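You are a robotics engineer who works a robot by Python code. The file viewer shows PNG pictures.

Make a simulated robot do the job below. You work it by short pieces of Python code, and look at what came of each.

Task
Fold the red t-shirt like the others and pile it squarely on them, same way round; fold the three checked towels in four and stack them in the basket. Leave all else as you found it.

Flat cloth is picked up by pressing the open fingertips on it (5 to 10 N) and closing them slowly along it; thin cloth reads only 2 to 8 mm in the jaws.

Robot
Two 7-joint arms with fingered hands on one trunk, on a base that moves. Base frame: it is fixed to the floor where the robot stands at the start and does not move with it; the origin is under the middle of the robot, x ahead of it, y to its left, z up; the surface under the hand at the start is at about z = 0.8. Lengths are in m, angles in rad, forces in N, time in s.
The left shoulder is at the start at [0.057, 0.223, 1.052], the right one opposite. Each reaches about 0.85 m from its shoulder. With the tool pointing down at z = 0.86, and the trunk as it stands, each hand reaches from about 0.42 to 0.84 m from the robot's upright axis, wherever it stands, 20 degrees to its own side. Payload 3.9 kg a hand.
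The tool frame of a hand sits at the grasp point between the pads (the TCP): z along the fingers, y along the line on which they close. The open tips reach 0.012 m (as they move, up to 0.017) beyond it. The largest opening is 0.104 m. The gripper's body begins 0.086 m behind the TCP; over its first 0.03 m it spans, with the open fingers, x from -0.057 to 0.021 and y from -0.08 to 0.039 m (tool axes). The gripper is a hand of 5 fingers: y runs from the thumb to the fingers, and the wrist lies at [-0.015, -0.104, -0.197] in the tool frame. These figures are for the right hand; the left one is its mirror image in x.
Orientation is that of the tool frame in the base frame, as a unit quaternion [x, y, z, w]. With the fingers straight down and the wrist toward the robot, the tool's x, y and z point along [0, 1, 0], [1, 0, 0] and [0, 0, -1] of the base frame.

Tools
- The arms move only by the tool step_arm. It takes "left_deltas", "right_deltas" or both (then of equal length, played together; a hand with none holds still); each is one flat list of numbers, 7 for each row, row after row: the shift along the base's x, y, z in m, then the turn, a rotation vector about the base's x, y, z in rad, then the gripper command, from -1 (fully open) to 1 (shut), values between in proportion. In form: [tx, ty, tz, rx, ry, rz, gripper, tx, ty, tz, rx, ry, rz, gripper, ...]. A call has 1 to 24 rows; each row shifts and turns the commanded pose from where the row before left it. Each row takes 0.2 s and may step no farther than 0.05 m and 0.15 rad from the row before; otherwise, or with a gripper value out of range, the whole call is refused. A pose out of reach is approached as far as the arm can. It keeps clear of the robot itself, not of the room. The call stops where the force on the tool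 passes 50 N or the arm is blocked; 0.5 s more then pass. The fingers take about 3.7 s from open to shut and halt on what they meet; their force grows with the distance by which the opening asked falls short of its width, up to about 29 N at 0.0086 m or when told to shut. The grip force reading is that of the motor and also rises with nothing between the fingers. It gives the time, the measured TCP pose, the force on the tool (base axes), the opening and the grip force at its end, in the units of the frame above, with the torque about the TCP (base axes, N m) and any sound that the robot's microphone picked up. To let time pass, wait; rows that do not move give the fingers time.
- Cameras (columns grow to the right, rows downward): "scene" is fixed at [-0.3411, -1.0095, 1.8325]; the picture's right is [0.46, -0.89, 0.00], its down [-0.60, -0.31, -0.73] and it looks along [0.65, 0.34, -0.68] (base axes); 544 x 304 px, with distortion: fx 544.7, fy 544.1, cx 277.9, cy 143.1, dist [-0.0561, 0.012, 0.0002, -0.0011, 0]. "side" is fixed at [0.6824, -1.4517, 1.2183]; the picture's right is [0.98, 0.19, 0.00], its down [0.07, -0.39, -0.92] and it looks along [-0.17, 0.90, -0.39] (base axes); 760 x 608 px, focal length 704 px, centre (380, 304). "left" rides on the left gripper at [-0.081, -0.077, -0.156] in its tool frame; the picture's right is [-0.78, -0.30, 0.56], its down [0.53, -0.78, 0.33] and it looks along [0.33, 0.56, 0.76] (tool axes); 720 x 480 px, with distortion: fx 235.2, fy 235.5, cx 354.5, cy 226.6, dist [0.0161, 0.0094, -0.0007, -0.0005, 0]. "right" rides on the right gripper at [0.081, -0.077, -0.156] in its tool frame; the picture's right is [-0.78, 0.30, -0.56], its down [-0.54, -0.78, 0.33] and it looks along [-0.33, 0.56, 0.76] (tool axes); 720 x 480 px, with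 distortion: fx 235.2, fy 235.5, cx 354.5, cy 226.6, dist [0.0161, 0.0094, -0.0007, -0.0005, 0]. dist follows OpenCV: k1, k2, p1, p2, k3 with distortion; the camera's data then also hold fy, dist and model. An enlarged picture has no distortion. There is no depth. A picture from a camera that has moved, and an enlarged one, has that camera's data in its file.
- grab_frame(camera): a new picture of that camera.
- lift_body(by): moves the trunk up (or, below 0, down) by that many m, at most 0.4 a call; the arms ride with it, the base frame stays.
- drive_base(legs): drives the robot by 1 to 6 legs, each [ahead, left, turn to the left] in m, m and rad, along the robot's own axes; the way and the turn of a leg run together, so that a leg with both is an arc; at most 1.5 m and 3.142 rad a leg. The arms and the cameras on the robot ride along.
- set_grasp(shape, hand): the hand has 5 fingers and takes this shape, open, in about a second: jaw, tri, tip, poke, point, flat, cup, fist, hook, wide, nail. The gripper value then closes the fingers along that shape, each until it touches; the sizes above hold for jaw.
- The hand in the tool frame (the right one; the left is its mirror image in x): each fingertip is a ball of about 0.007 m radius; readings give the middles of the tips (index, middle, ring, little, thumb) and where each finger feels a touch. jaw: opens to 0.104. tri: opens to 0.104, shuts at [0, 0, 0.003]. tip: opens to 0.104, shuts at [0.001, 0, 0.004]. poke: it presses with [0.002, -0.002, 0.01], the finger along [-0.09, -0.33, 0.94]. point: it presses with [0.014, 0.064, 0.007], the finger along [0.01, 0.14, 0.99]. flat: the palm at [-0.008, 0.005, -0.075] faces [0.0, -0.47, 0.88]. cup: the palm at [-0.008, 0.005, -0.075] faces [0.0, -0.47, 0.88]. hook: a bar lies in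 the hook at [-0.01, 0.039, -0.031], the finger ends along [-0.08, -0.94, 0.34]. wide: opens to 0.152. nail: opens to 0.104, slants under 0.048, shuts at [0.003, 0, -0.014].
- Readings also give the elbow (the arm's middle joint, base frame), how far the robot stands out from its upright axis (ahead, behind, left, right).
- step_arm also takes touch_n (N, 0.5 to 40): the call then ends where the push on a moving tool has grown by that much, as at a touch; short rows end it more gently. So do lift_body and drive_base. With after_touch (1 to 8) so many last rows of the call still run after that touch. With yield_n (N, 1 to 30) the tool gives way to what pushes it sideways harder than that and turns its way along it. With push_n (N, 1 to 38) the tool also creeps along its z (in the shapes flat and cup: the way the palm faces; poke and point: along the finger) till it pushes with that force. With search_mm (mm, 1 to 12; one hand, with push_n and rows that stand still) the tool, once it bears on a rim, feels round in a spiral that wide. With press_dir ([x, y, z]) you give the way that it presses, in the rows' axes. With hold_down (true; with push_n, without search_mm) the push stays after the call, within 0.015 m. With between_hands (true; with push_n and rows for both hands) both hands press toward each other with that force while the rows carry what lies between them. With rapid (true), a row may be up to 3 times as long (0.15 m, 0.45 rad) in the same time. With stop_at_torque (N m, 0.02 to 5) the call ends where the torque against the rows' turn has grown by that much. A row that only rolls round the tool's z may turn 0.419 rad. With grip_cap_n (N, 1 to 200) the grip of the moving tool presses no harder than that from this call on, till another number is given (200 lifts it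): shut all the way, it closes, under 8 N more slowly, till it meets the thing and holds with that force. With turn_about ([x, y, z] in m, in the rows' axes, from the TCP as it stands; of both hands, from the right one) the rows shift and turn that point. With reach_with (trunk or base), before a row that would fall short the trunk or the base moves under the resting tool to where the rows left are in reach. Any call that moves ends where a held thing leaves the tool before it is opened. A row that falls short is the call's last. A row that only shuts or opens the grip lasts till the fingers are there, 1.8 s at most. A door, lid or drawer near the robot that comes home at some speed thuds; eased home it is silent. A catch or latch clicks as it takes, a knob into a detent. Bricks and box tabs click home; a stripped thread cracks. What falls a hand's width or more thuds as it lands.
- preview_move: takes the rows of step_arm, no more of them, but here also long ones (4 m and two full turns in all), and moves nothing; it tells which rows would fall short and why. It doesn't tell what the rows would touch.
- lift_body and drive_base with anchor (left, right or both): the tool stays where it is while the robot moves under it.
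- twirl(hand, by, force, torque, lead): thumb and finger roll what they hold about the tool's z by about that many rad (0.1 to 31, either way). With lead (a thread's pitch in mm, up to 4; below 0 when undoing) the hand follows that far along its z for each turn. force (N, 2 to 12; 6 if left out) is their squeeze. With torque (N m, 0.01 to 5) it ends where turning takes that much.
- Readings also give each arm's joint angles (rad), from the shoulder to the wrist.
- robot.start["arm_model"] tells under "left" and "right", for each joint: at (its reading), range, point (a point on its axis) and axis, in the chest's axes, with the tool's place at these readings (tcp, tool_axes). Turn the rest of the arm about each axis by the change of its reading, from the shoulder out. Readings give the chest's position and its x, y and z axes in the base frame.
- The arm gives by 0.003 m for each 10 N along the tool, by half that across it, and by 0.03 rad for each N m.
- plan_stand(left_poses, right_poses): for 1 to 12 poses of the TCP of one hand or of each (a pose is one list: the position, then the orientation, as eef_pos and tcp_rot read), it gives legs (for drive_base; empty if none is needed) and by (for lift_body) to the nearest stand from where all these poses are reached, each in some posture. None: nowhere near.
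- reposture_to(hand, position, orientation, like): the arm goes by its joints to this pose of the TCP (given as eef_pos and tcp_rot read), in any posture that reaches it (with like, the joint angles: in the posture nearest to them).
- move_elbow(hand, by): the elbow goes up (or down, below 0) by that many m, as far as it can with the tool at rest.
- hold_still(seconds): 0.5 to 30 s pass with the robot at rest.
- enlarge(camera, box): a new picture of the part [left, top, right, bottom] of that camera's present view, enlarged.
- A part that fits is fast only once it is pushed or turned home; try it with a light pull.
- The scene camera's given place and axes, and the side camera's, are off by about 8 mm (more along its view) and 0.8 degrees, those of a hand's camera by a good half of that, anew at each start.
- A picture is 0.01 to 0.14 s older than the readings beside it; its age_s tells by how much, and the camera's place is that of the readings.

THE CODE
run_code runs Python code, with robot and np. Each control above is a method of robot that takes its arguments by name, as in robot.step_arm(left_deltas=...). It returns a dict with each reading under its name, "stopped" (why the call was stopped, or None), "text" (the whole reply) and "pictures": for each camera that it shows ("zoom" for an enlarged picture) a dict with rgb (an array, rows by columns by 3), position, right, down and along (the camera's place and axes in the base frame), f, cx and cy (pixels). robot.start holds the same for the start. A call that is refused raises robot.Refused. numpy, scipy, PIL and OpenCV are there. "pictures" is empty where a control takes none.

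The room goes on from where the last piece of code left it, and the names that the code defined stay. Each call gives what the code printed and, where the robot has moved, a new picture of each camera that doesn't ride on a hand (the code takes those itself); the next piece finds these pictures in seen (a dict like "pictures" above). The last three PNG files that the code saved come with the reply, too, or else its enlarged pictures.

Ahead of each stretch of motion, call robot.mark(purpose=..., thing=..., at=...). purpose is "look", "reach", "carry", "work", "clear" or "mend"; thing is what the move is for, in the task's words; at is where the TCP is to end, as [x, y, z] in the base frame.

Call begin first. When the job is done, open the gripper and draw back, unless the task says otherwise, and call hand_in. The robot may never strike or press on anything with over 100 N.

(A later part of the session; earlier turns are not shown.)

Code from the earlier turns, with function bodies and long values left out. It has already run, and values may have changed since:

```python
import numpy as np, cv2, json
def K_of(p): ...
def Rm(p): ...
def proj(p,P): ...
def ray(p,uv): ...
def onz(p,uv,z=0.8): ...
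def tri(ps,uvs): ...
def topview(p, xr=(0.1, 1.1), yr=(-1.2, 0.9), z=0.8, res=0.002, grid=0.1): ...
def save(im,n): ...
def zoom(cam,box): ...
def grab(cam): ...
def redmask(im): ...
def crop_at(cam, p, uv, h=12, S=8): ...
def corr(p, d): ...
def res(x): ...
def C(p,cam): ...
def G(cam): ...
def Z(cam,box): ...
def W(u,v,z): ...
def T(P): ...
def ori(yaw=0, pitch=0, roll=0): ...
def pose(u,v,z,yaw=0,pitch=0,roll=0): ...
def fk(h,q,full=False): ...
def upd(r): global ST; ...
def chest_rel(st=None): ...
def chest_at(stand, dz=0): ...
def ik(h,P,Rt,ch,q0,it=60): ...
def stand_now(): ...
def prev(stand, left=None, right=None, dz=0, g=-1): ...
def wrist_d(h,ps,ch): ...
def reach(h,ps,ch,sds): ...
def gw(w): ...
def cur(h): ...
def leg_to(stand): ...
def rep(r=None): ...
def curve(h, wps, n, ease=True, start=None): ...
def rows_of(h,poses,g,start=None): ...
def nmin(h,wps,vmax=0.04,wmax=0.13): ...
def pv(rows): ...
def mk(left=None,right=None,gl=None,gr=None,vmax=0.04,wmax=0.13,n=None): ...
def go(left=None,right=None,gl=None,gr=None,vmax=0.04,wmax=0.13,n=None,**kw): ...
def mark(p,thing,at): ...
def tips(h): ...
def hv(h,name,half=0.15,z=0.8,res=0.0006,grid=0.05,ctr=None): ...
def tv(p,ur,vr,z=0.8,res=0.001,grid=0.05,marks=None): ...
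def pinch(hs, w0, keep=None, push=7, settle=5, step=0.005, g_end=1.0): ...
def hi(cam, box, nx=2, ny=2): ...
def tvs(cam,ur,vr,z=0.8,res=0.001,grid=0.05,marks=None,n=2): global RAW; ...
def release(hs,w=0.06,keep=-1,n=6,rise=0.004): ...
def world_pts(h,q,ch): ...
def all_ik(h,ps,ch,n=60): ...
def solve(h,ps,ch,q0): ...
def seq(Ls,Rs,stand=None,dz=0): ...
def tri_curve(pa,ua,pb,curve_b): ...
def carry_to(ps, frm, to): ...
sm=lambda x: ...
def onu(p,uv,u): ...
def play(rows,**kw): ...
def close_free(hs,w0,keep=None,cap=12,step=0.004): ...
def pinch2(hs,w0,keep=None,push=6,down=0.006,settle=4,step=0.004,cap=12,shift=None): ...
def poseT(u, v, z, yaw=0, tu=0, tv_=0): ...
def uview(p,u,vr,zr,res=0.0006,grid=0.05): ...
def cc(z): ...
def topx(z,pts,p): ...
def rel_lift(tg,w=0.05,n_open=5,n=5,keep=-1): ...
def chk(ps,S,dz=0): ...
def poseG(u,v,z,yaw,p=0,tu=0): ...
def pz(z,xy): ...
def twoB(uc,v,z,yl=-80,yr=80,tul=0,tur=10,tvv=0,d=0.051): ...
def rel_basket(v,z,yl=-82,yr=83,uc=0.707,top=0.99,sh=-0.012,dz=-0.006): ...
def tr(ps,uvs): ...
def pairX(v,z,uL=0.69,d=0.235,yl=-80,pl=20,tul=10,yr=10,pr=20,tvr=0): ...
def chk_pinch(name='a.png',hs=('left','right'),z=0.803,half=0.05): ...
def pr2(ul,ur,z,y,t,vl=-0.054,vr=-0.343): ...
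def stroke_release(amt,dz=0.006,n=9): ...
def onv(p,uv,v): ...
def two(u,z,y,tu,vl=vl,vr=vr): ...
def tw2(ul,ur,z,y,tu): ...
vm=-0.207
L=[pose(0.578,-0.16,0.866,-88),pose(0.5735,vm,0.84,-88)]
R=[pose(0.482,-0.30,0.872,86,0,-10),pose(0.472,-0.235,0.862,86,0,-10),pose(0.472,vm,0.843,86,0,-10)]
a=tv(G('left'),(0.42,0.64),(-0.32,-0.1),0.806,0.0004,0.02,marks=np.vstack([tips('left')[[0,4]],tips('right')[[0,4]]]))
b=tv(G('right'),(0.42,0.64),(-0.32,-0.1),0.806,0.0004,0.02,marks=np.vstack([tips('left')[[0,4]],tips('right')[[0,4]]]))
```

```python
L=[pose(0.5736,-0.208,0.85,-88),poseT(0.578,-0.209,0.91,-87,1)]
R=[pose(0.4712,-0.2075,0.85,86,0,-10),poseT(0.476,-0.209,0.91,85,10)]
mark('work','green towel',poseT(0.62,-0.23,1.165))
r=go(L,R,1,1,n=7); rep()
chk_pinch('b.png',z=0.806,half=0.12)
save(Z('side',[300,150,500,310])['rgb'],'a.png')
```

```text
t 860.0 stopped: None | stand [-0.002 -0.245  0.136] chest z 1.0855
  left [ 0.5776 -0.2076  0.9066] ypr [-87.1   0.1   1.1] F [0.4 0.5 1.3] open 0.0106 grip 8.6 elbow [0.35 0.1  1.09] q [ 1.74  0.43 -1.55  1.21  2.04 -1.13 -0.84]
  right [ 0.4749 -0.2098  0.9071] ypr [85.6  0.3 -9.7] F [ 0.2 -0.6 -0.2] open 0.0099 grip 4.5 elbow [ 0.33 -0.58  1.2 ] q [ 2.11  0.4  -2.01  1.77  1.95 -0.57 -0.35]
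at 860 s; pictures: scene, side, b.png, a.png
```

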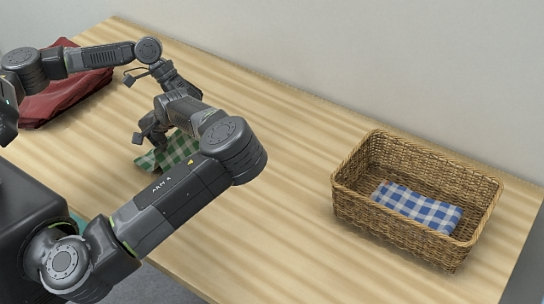

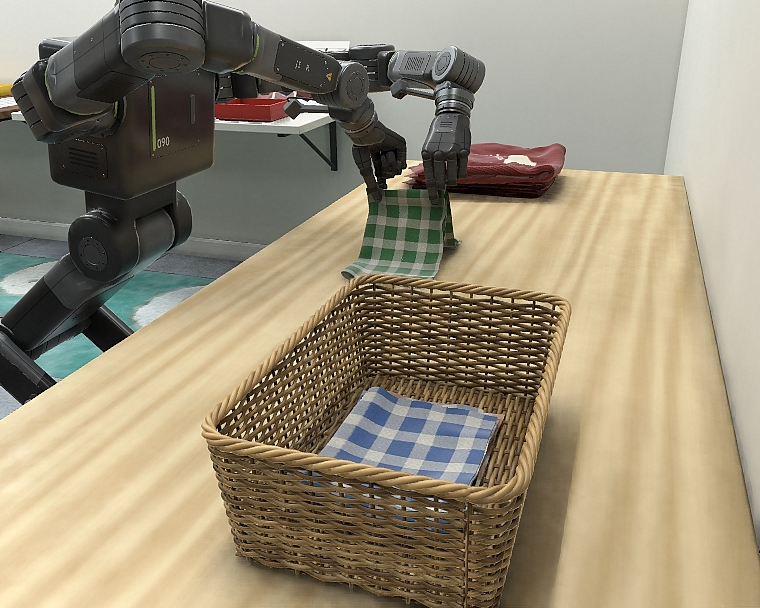

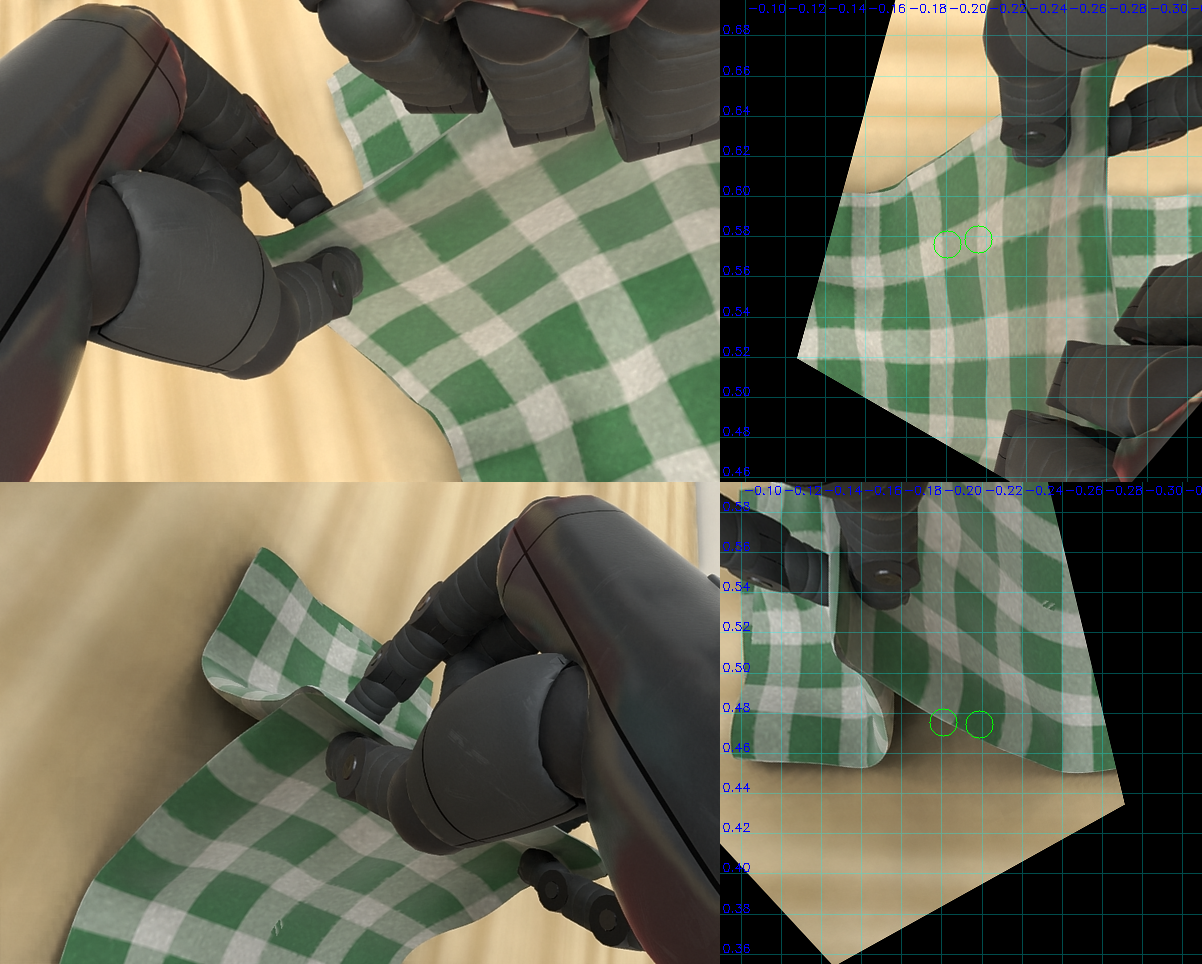

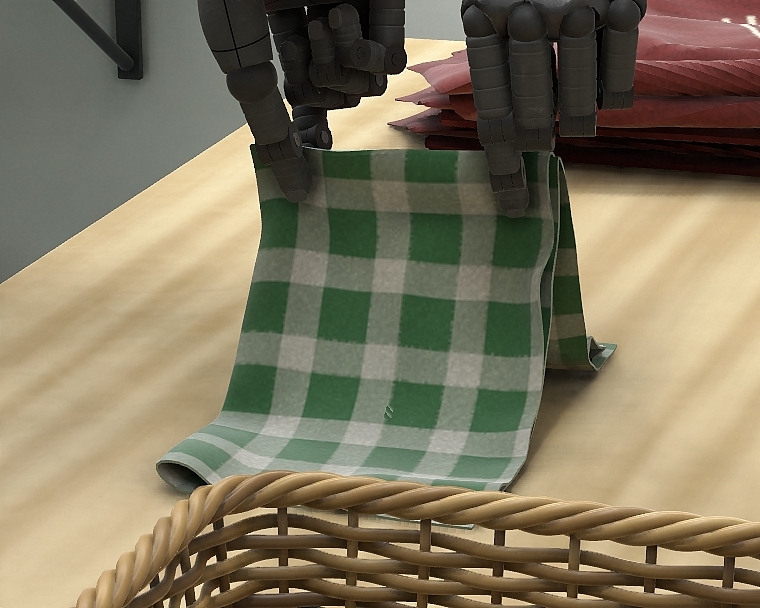

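```python
a=twoB(0.545,-0.215,1.04,-85,84,4,12); b=twoB(0.569,-0.23,1.168,-82,83,8,14)
print(chk([a,b],stand_now()))
mark('carry','green towel',b[0])
r=go([a[0],b[0]],[a[1],b[1]],1,1,n=11); rep()
s=Z('side',[330,10,530,260]); save(s['rgb'],'a.png')
save(np.hstack([G('left')['rgb'],G('right')['rgb']]),'b.png')
```

```text
[]
t 863.6 stopped: None | stand [-0.002 -0.245  0.136] chest z 1.0872
  left [ 0.6202 -0.2305  1.1678] ypr [-82.1   1.    8.1] F [0.3 0.2 0.7] open 0.0106 grip 8.7 elbow [ 0.34 -0.02  1.23] q [ 2.14  0.06 -1.41  0.48  2.08 -1.53 -0.91]
  right [ 0.5182 -0.2301  1.1673] ypr [ 82.9   2.1 -13.9] F [ 0.2 -0.6 -0.1] open 0.0099 grip 3.9 elbow [ 0.29 -0.57  1.27] q [ 2.35  0.36 -1.7   1.31  2.26 -1.12 -0.55]
at 865 s; pictures: scene, side, a.png, b.png
```

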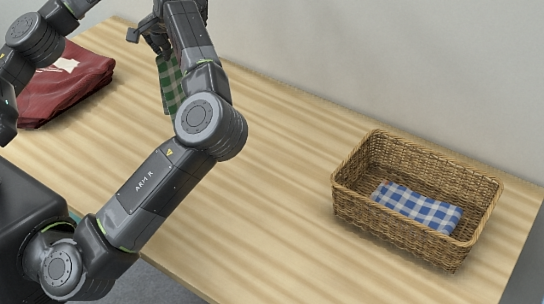

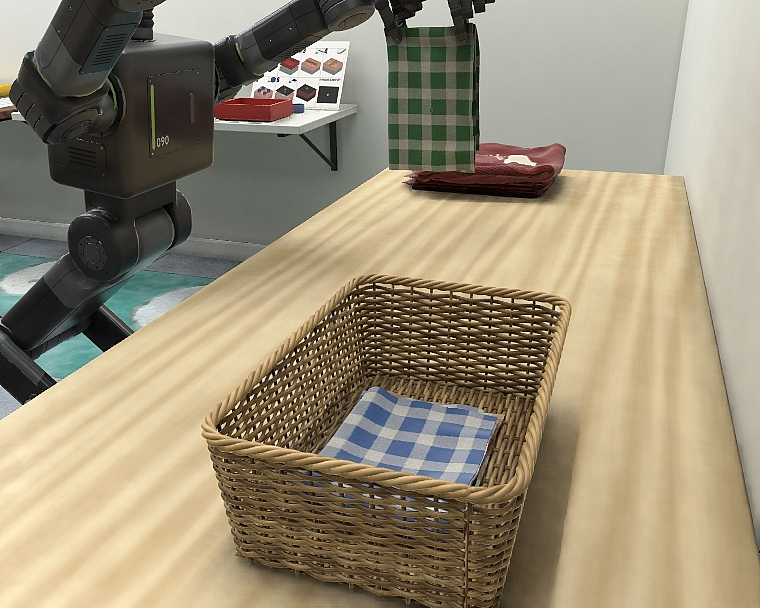

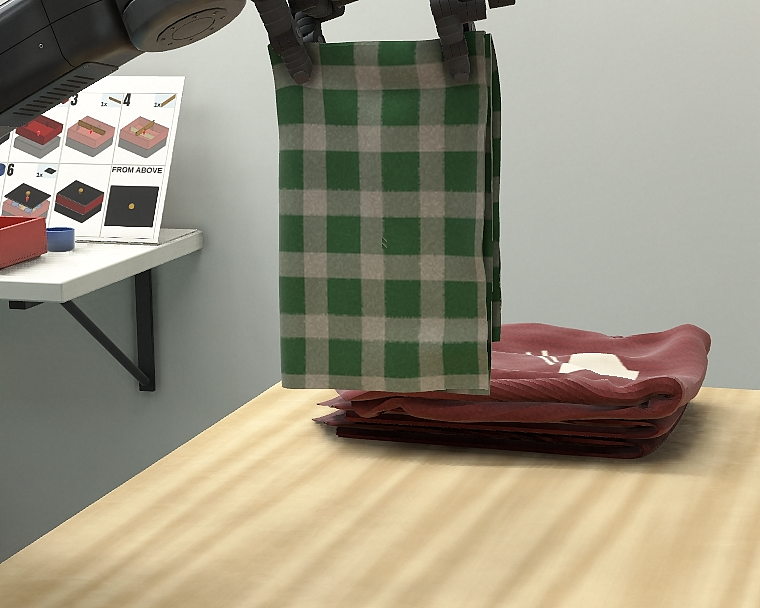

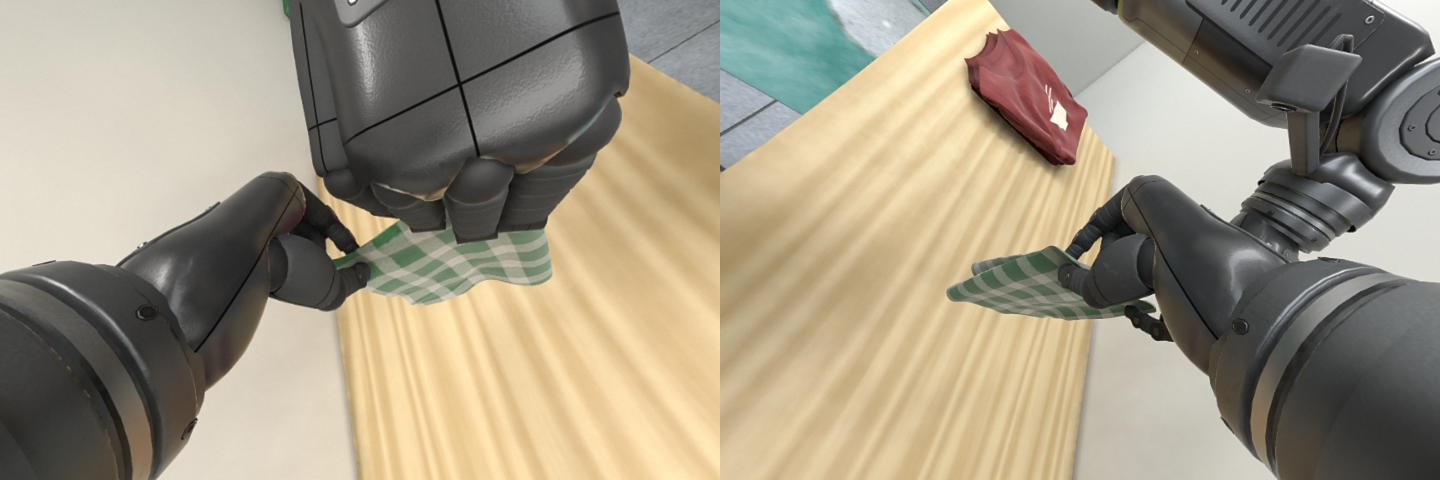

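```python
for uv,v in [((283,388),-0.245),((490,393),-0.245),((500,341),-0.215),((270,42),-0.23),((487,31),-0.23)]:
    print(uv,np.round(onv(s,list(uv),v),3))
im=tvs('scene',(0.56,0.88),(-1.0,-0.6),0.835,0.0005,0.02); save(im,'a.png')
save(Z('side',[280,360,540,500])['rgb'],'b.png')
S2=(0.122,-0.735,0)
path=[twoB(0.707,v,z,-82,83,8,t) for v,z,t in [(-0.708,1.12,14),(-0.702,1.05,14),(-0.74,1.02,13),(-0.79,0.965,12),(-0.838,0.917,11),(-0.871,0.877,10),(-0.88,0.871,10)]]
print(chk(path,S2))
```

```text
(283, 388) [ 0.51  -0.245  0.961]
(490, 393) [ 0.652 -0.245  0.966]
(500, 341) [ 0.652 -0.215  0.994]
(270, 42) [ 0.499 -0.23   1.18 ]
(487, 31) [ 0.639 -0.23   1.185]
[]
at 865 s; pictures: scene, side, a.png, b.png
```

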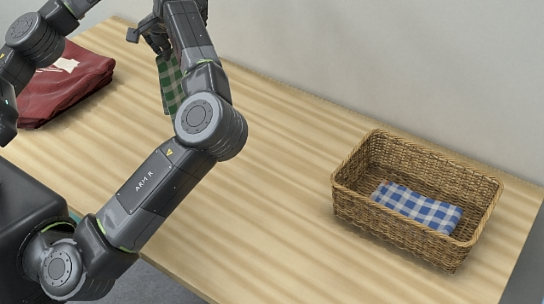

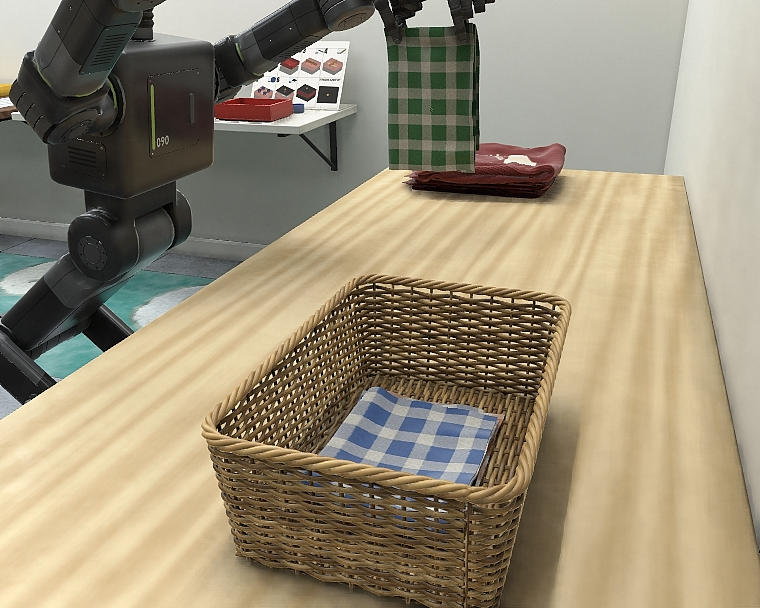

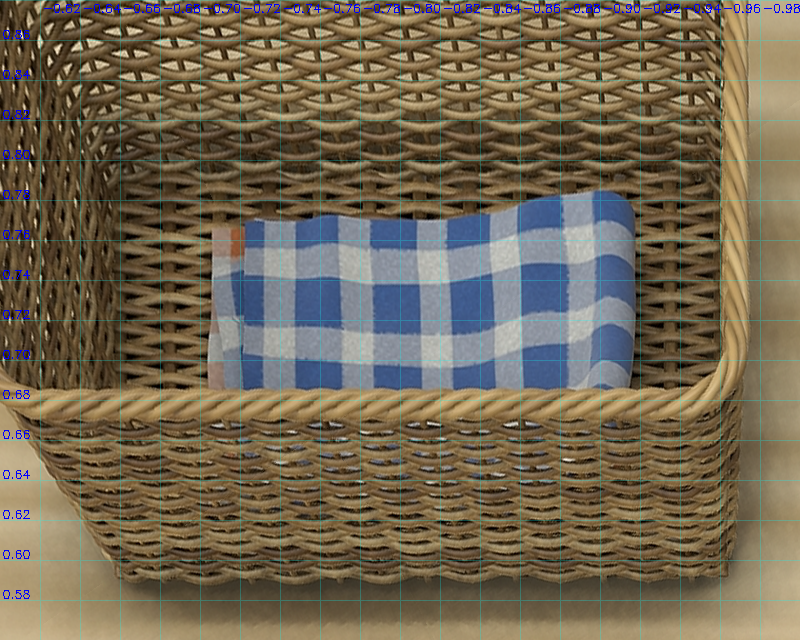

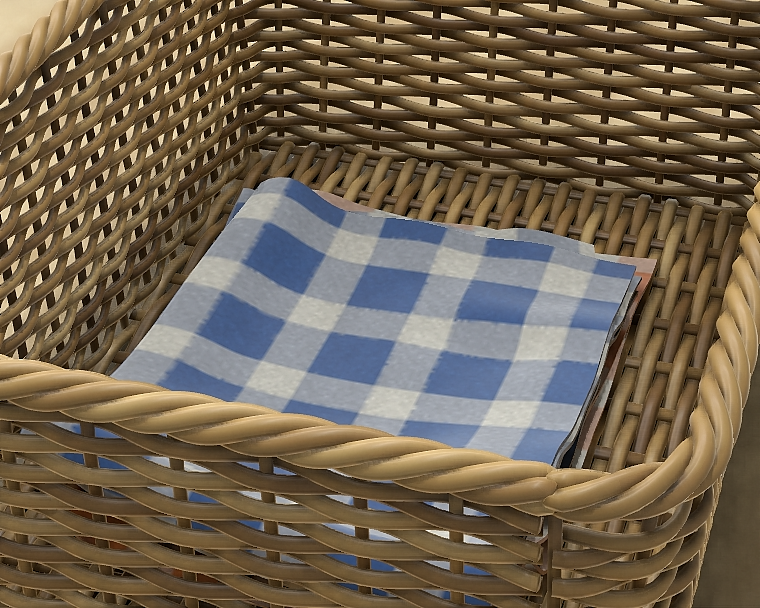

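```python
Rr=G('right'); Ll=G('left')
print(tr([Rr,s],[[228,295],[283,388]]))
print(np.round(T(onz(Rr,[[252,268]],0.994)),3), np.round(T(onz(Ll,[[552,275]],0.994)),3), np.round(T(onz(Ll,[[415,305]],0.994)),3))
mark('carry','green towel',poseT(0.757,-0.72,1.168))
upd(robot.drive_base(legs=[leg_to((0.122,-0.735,0))])); rep()
s=Z('side',[250,0,600,280]); save(s['rgb'],'a.png')
save(np.hstack([G('left')['rgb'],G('right')['rgb']]),'b.png')
```

```text
(array([ 0.5086, -0.2473,  0.9607]), array([2. , 3.3]))
[[ 0.508 -0.214  0.994]] [[ 0.512 -0.207  0.994]] [[ 0.667 -0.221  0.994]]
t 868.6 stopped: None | stand [ 0.118 -0.734  0.823] chest z 1.0872
  left [ 0.7439 -0.7125  1.1675] ypr [-81.4   1.    8. ] F [0.7 0.5 0.8] open 0.0106 grip 9.3 elbow [ 0.46 -0.51  1.23] q [ 2.14  0.06 -1.41  0.46  2.08 -1.54 -0.92]
  right [ 0.6419 -0.7128  1.1671] ypr [ 83.7   2.2 -13.9] F [ 0.6 -0.7 -0.1] open 0.0099 grip 4.0 elbow [ 0.42 -1.05  1.27] q [ 2.35  0.36 -1.7   1.31  2.26 -1.12 -0.55]
at 870 s; pictures: scene, side, a.png, b.png
```

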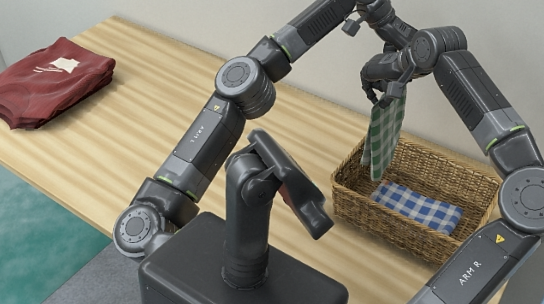

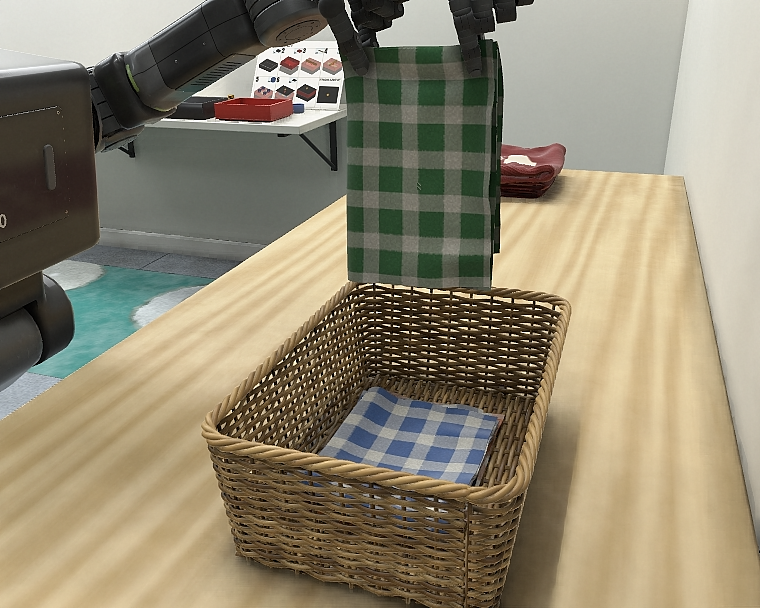

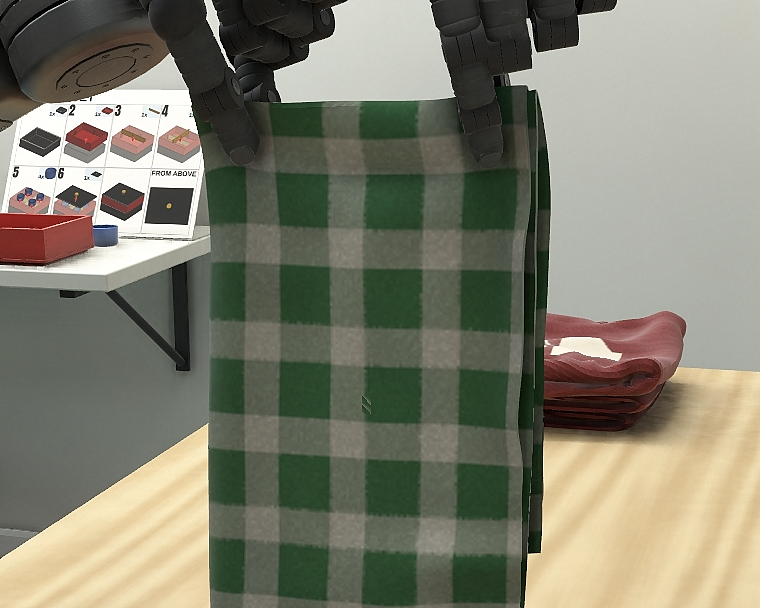

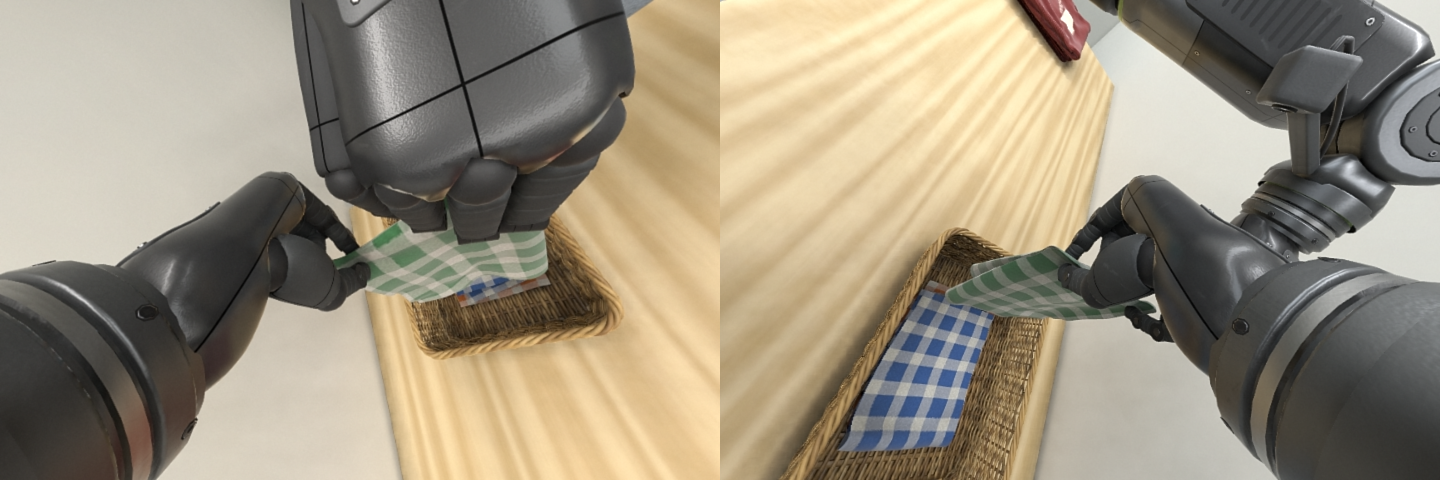

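```python
rz=Z('right',[90,240,330,470]); sz=Z('side',[290,230,540,500]); cz=Z('scene',[340,140,480,250])
save(rz['rgb'],'a.png'); save(sz['rgb'],'b.png'); save(cz['rgb'],'c.png'); print(rz['rgb'].shape,sz['rgb'].shape,cz['rgb'].shape)
```

```text
(482, 720, 3) (608, 760, 3) (307, 544, 3)
at 870 s; pictures: a.png, b.png, c.png
```

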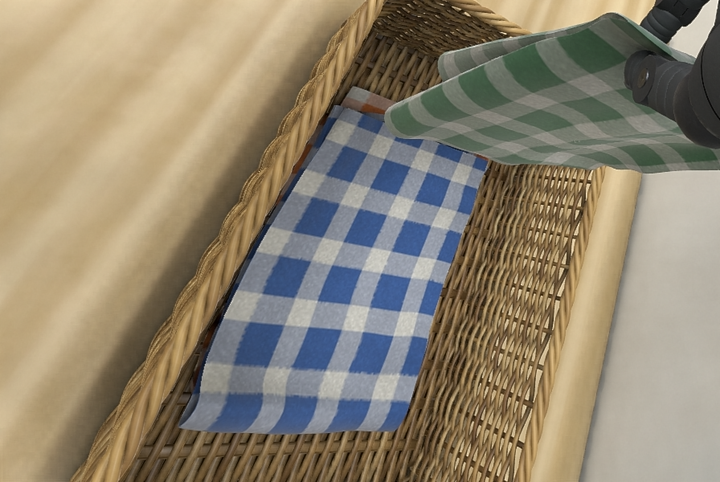

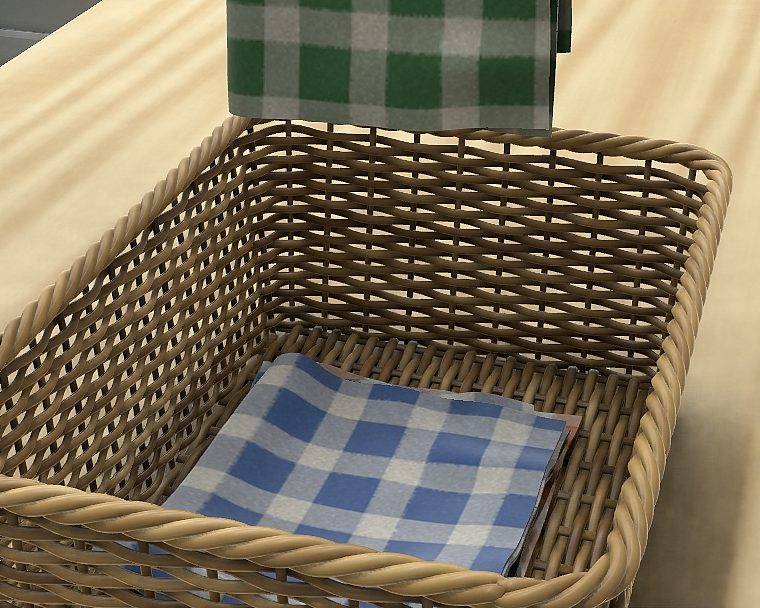

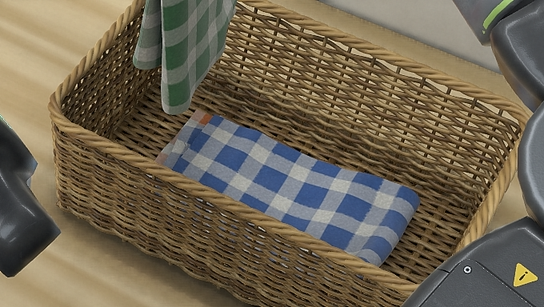

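```python
print('blue far +v corner',tr([sz,cz],[[567,422],[216,114]]))
print('blue near +v corner',tr([rz,sz],[[333,106],[264,362]]))
print('blue far -v',tr([rz,cz],[[404,425],[419,198]]))
print('green low near',tr([rz,sz,cz],[[388,124],[230,113],[174,113]]))
for z in (0.82,0.83,0.84):
    print(z,np.round(T(onz(rz,[[333,106],[487,161],[404,428],[181,428],[245,270],[443,290]],z))[:,:2],3).tolist())
print('green low', np.round(onv(sz,[230,113],-0.73),3),np.round(onv(sz,[550,129],-0.73),3),np.round(onv(sz,[570,52],-0.70),3))
```

```text
blue far +v corner (array([ 0.783 , -0.7196,  0.8214]), array([1.1, 0.5]))
blue near +v corner (array([ 0.6326, -0.7151,  0.8233]), array([1.6, 2.2]))
blue far -v (array([ 0.791 , -0.913 ,  0.8228]), array([0.4, 0.5]))
green low near (array([ 0.6299, -0.7355,  0.9614]), array([2.5, 1.6, 1.2]))
0.82 [[0.632, -0.715], [0.781, -0.716], [0.794, -0.916], [0.646, -0.915], [0.634, -0.831], [0.784, -0.824]]
0.83 [[0.63, -0.717], [0.775, -0.717], [0.788, -0.913], [0.643, -0.913], [0.632, -0.83], [0.778, -0.823]]
0.84 [[0.628, -0.718], [0.77, -0.718], [0.782, -0.91], [0.64, -0.91], [0.629, -0.829], [0.773, -0.822]]
green low [ 0.627 -0.73   0.959] [ 0.77  -0.73   0.967] [ 0.772 -0.7    0.991]
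at 870 s; pictures: none, as the robot has not moved
```

```python
path=[twoB(u,v,z,-82,83,8,t) for u,v,z,t in [(0.700,-0.705,1.10,14),(0.702,-0.697,1.038,14),(0.705,-0.735,1.008,13),(0.708,-0.785,0.958,12),(0.711,-0.832,0.910,11),(0.713,-0.866,0.874,10)]]
print(chk(path,stand_now()))
mark('carry','green towel',path[-1][0])
r=go([p[0] for p in path],[p[1] for p in path],1,1,n=22); rep()
sz=Z('side',[280,250,560,500]); cz=Z('scene',[340,140,480,250])
save(sz['rgb'],'a.png'); save(cz['rgb'],'b.png'); save(np.hstack([G('left')['rgb'],G('right')['rgb']]),'c.png')
```

```text
[]
t 875.2 stopped: None | stand [ 0.118 -0.734  0.823] chest z 1.0885
  left [ 0.7644 -0.8655  0.8736] ypr [-81.9   1.2   8. ] F [-0.4  0.8  0.8] open 0.0106 grip 8.8 elbow [ 0.48 -0.59  1.07] q [ 1.66 -0.18 -1.52  0.51  1.92 -1.01 -0.93]
  right [ 0.6615 -0.8659  0.8736] ypr [83.2  1.  -9.9] F [ 1.2 -0.4 -0.1] open 0.0099 grip 4.7 elbow [ 0.41 -1.18  1.13] q [ 1.91  0.79 -1.92  1.66  2.07 -0.75 -0.86]
at 875 s; pictures: scene, side, a.png, b.png, c.png
```

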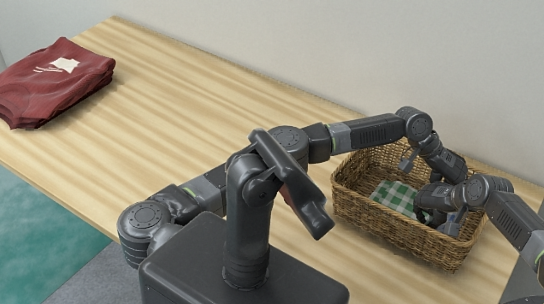

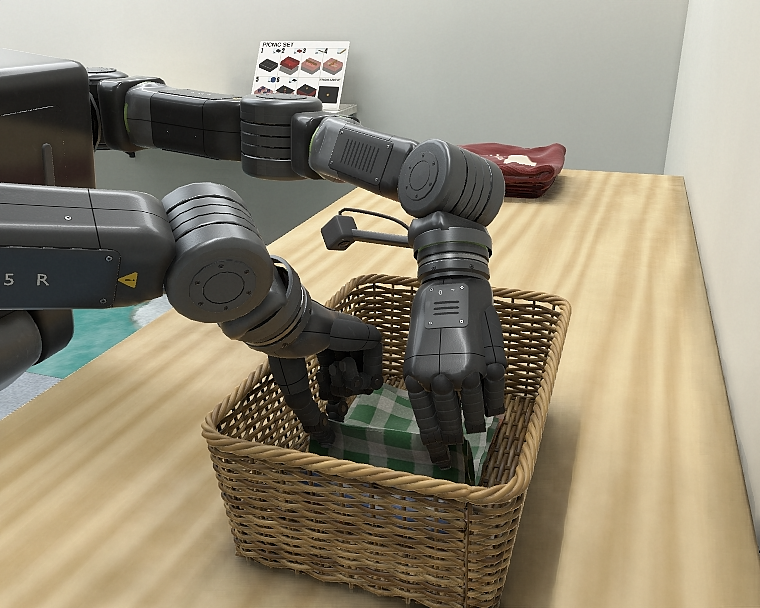

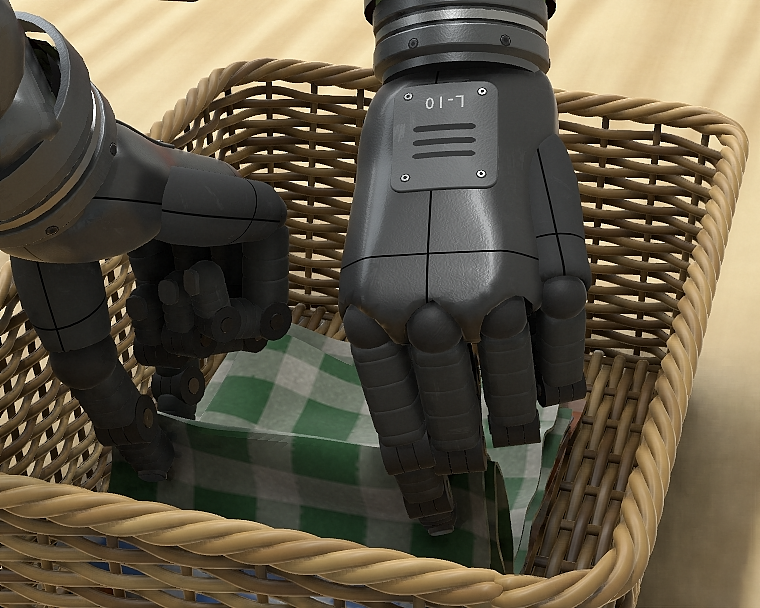

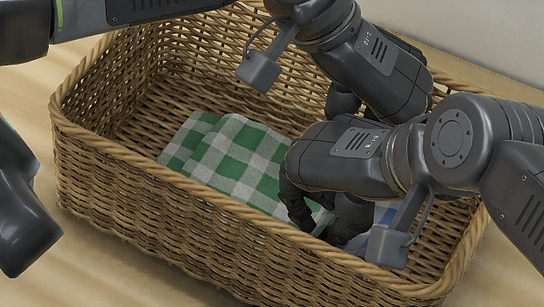

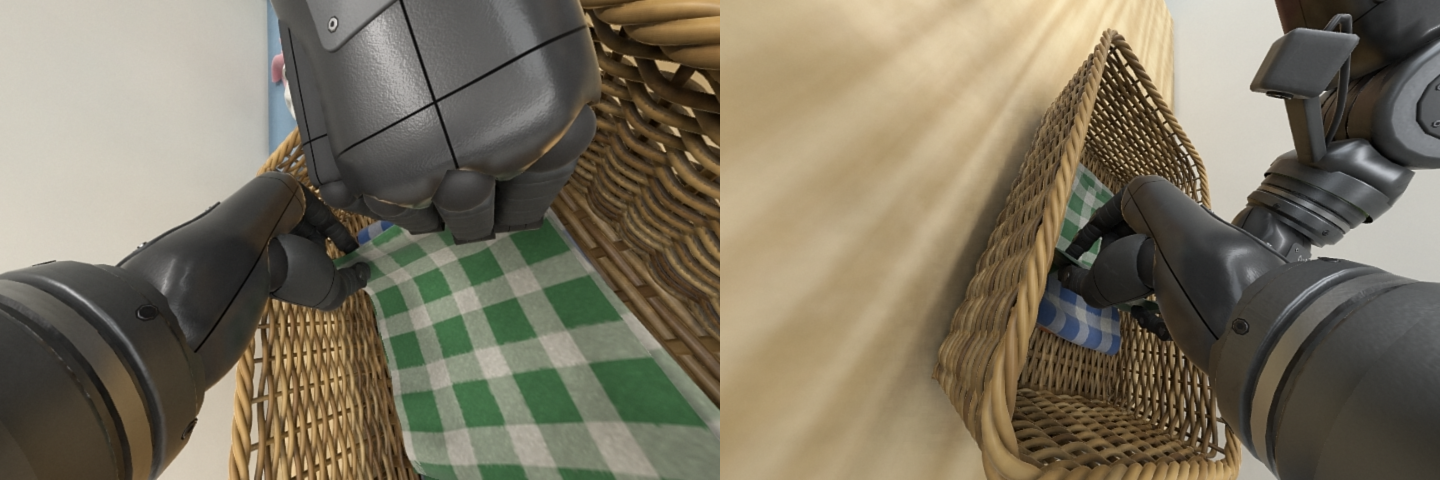

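```python
im=tvs('scene',(0.62,0.83),(-0.95,-0.65),0.838,0.0003,0.02); save(im,'a.png')
lz=Z('left',[340,200,720,480]); save(lz['rgb'],'b.png')
save(Z('right',[300,140,440,370])['rgb'],'c.png')
```

```text
at 875 s; pictures: a.png, b.png, c.png
```

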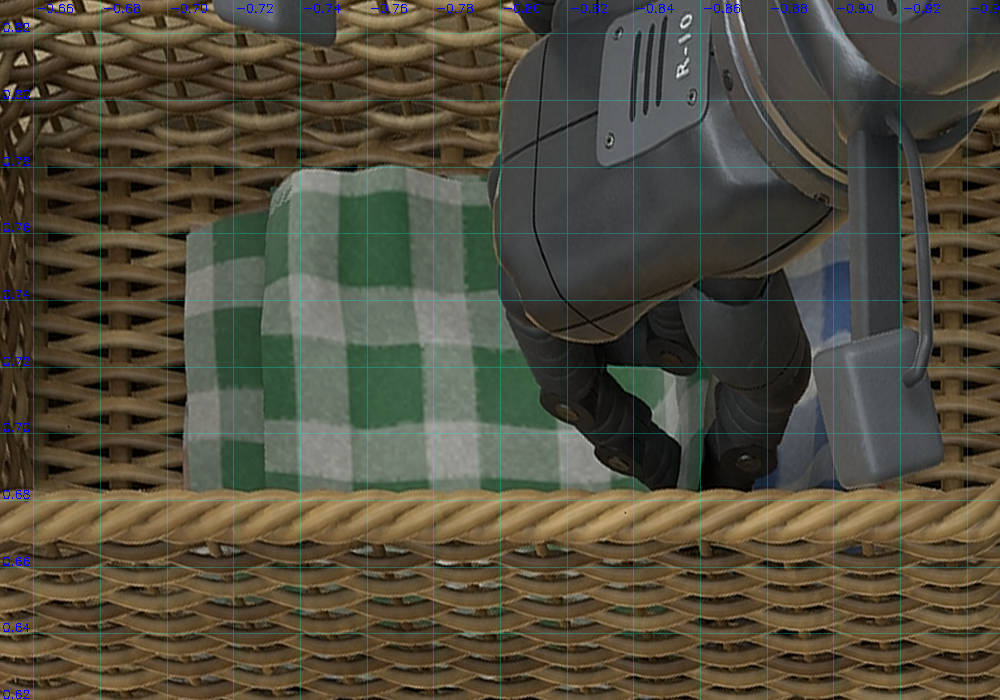

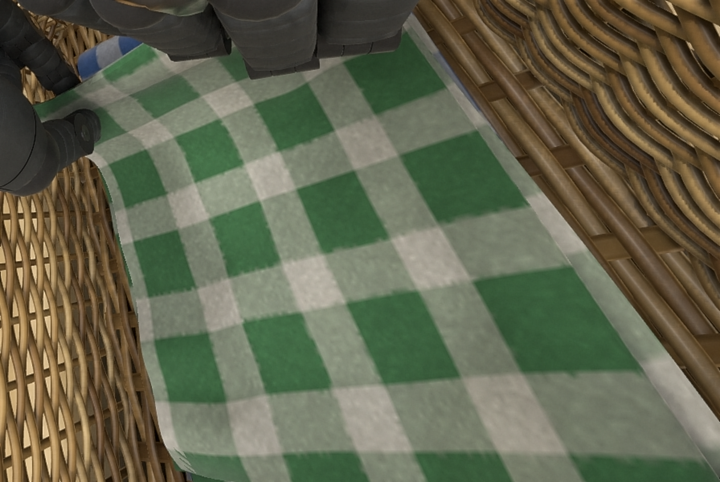

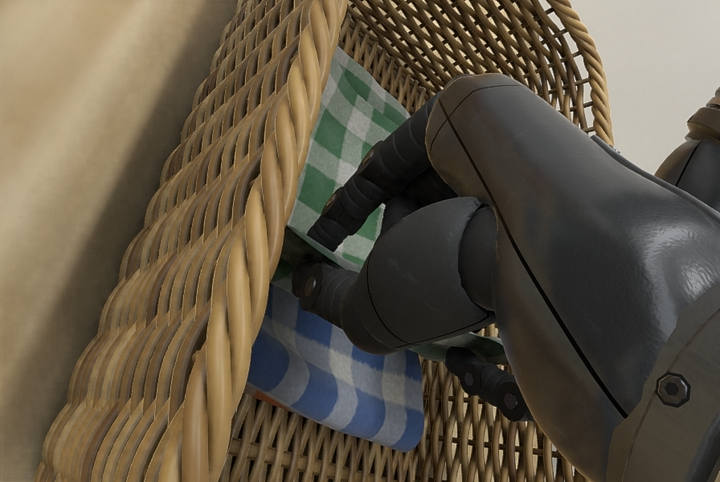

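```python
e=twoB(0.7135,-0.877,0.864,-82,83,8,10)
mark('carry','green towel',e[0])
r=go([e[0]],[e[1]],1,1,n=3); rep()
Lo=[poseT(0.762,-0.876,0.90,-78,13),poseT(0.748,-0.85,0.955,-70,18),poseT(0.72,-0.80,1.0,-58,20)]
Ro=[poseT(0.661,-0.880,0.90,81,7),poseT(0.652,-0.877,0.955,78,10),poseT(0.61,-0.89,1.0,66,12)]
mark('clear','green towel',Lo[-1])
ws=[0.016,0.022,0.03,0.038,0.046,0.05,0.05]
rows={h:np.array([[0,0,0,0,0,0,gw(w)] for w in ws],float) for h in ('left','right')}
play(rows); rep()
sz=Z('side',[280,250,560,500]); save(sz['rgb'],'a.png'); save(np.hstack([Z('left',[280,170,460,350])['rgb'],Z('right',[260,170,440,350])['rgb']]),'c.png')
print(pv(mk(Lo,Ro,gw(0.05),gw(0.05),n=10)))
```

```text
t 876.4 stopped: None | stand [ 0.118 -0.734  0.823] chest z 1.0885
  left [ 0.7649 -0.8769  0.8649] ypr [-82.4   1.2   7.9] F [0.2 0.5 1.1] open 0.0106 grip 9.3 elbow [ 0.48 -0.61  1.07] q [ 1.64 -0.25 -1.5   0.38  1.93 -1.03 -1.  ]
  right [ 0.6622 -0.8773  0.8648] ypr [83.2  1.1 -9.9] F [ 0.5 -0.3  0. ] open 0.0099 grip 3.7 elbow [ 0.41 -1.18  1.12] q [ 1.89  0.82 -1.92  1.65  2.07 -0.76 -0.9 ]
t 880.6 stopped: None | stand [ 0.118 -0.734  0.823] chest z 1.0885
  left [ 0.7651 -0.8767  0.8648] ypr [-82.4   1.2   7.9] F [0.8 0.5 1.1] open 0.0492 grip 0.1 elbow [ 0.48 -0.61  1.07] q [ 1.64 -0.25 -1.5   0.39  1.93 -1.03 -1.  ]
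  right [ 0.6626 -0.8771  0.8652] ypr [83.2  1.  -9.9] F [ 0.3 -0.7 -0.1] open 0.0492 grip 0.0 elbow [ 0.41 -1.18  1.12] q [ 1.89  0.82 -1.92  1.65  2.07 -0.76 -0.9 ]
[]
at 881 s; pictures: scene, side, a.png, c.png
```

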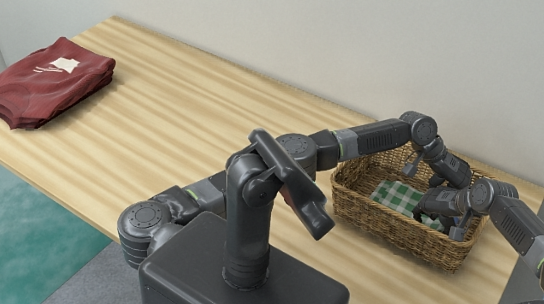

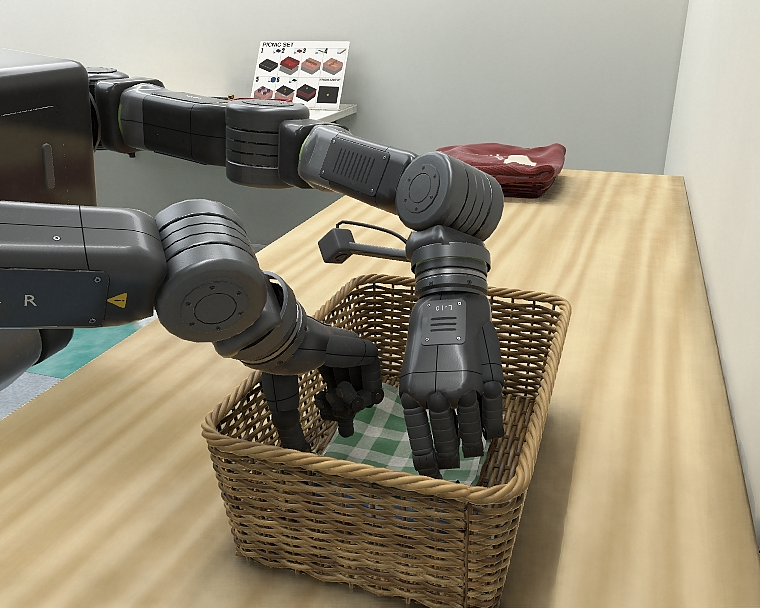

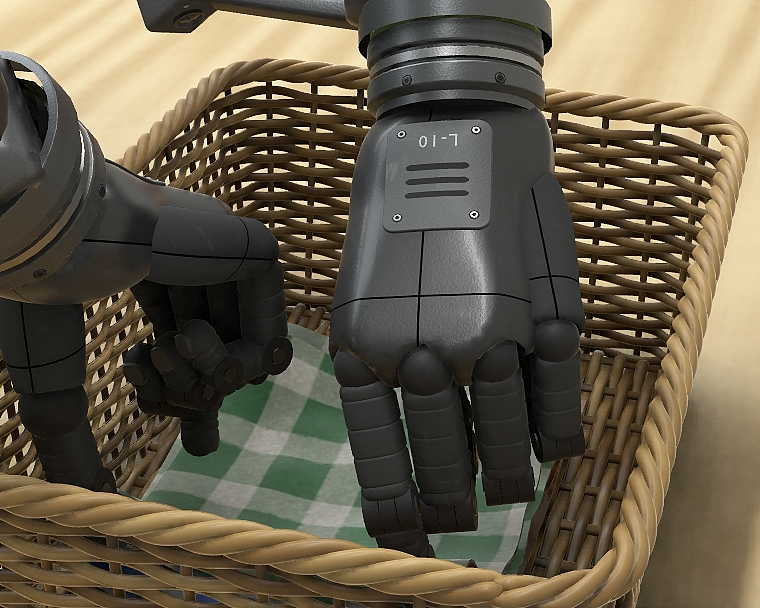

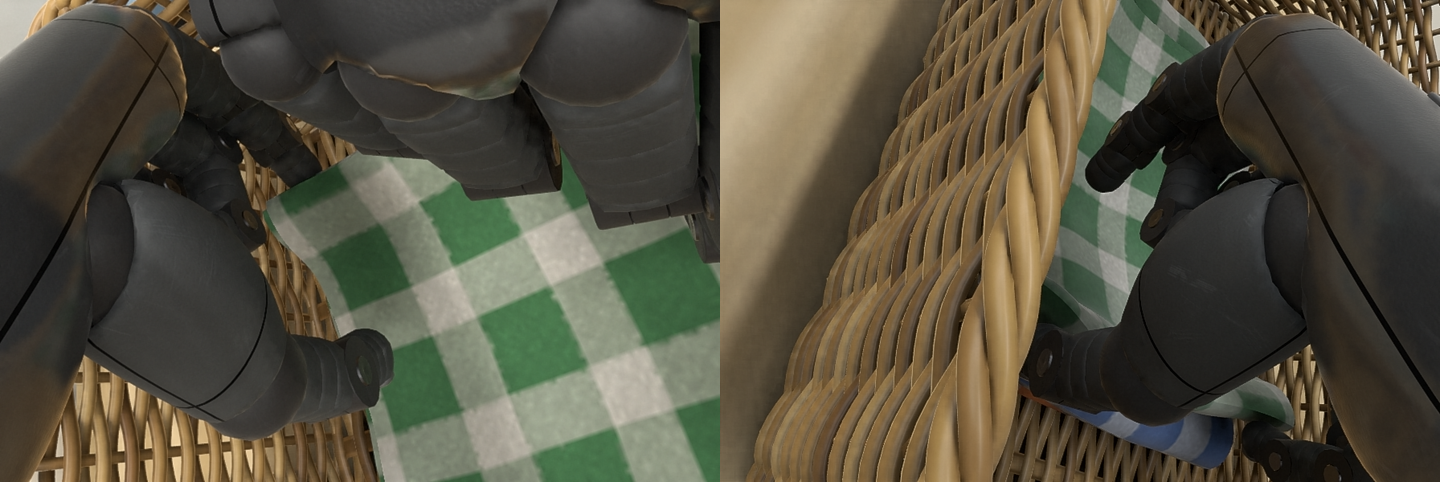

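```python
Lo=[poseT(0.764,-0.884,0.88,-80,10),poseT(0.761,-0.88,0.91,-78,13),poseT(0.748,-0.85,0.96,-70,18),poseT(0.72,-0.78,1.0,-58,20)]
Ro=[poseT(0.662,-0.884,0.88,82,9),poseT(0.661,-0.884,0.91,81,7),poseT(0.652,-0.88,0.96,78,10),poseT(0.60,-0.90,1.005,66,12)]
r=go(Lo,Ro,gw(0.05),gw(0.05),n=11); rep()
sz=Z('side',[280,330,540,520]); save(sz['rgb'],'a.png')
save(tvs('scene',(0.60,0.85),(-0.97,-0.65),0.845,0.00035,0.02),'b.png')
save(np.hstack([G('left')['rgb'],G('right')['rgb']]),'c.png')
```

```text
t 883.4 stopped: None | stand [ 0.118 -0.734  0.823] chest z 1.0869
  left [ 0.7194 -0.7798  0.9998] ypr [-59.5  10.4  17.2] F [0.6 0.6 1.2] open 0.0492 grip 0.0 elbow [ 0.46 -0.42  1.19] q [ 2.07  0.34 -1.81  1.52  1.46 -0.7   0.24]
  right [ 0.6008 -0.8998  1.0039] ypr [ 66.2   5.1 -10.8] F [ 0.4 -0.7  0. ] open 0.0492 grip 0.1 elbow [ 0.33 -1.23  1.18] q [ 2.31  1.03 -1.96  2.    1.92 -0.83 -0.3 ]
at 883 s; pictures: scene, side, a.png, b.png, c.png
```

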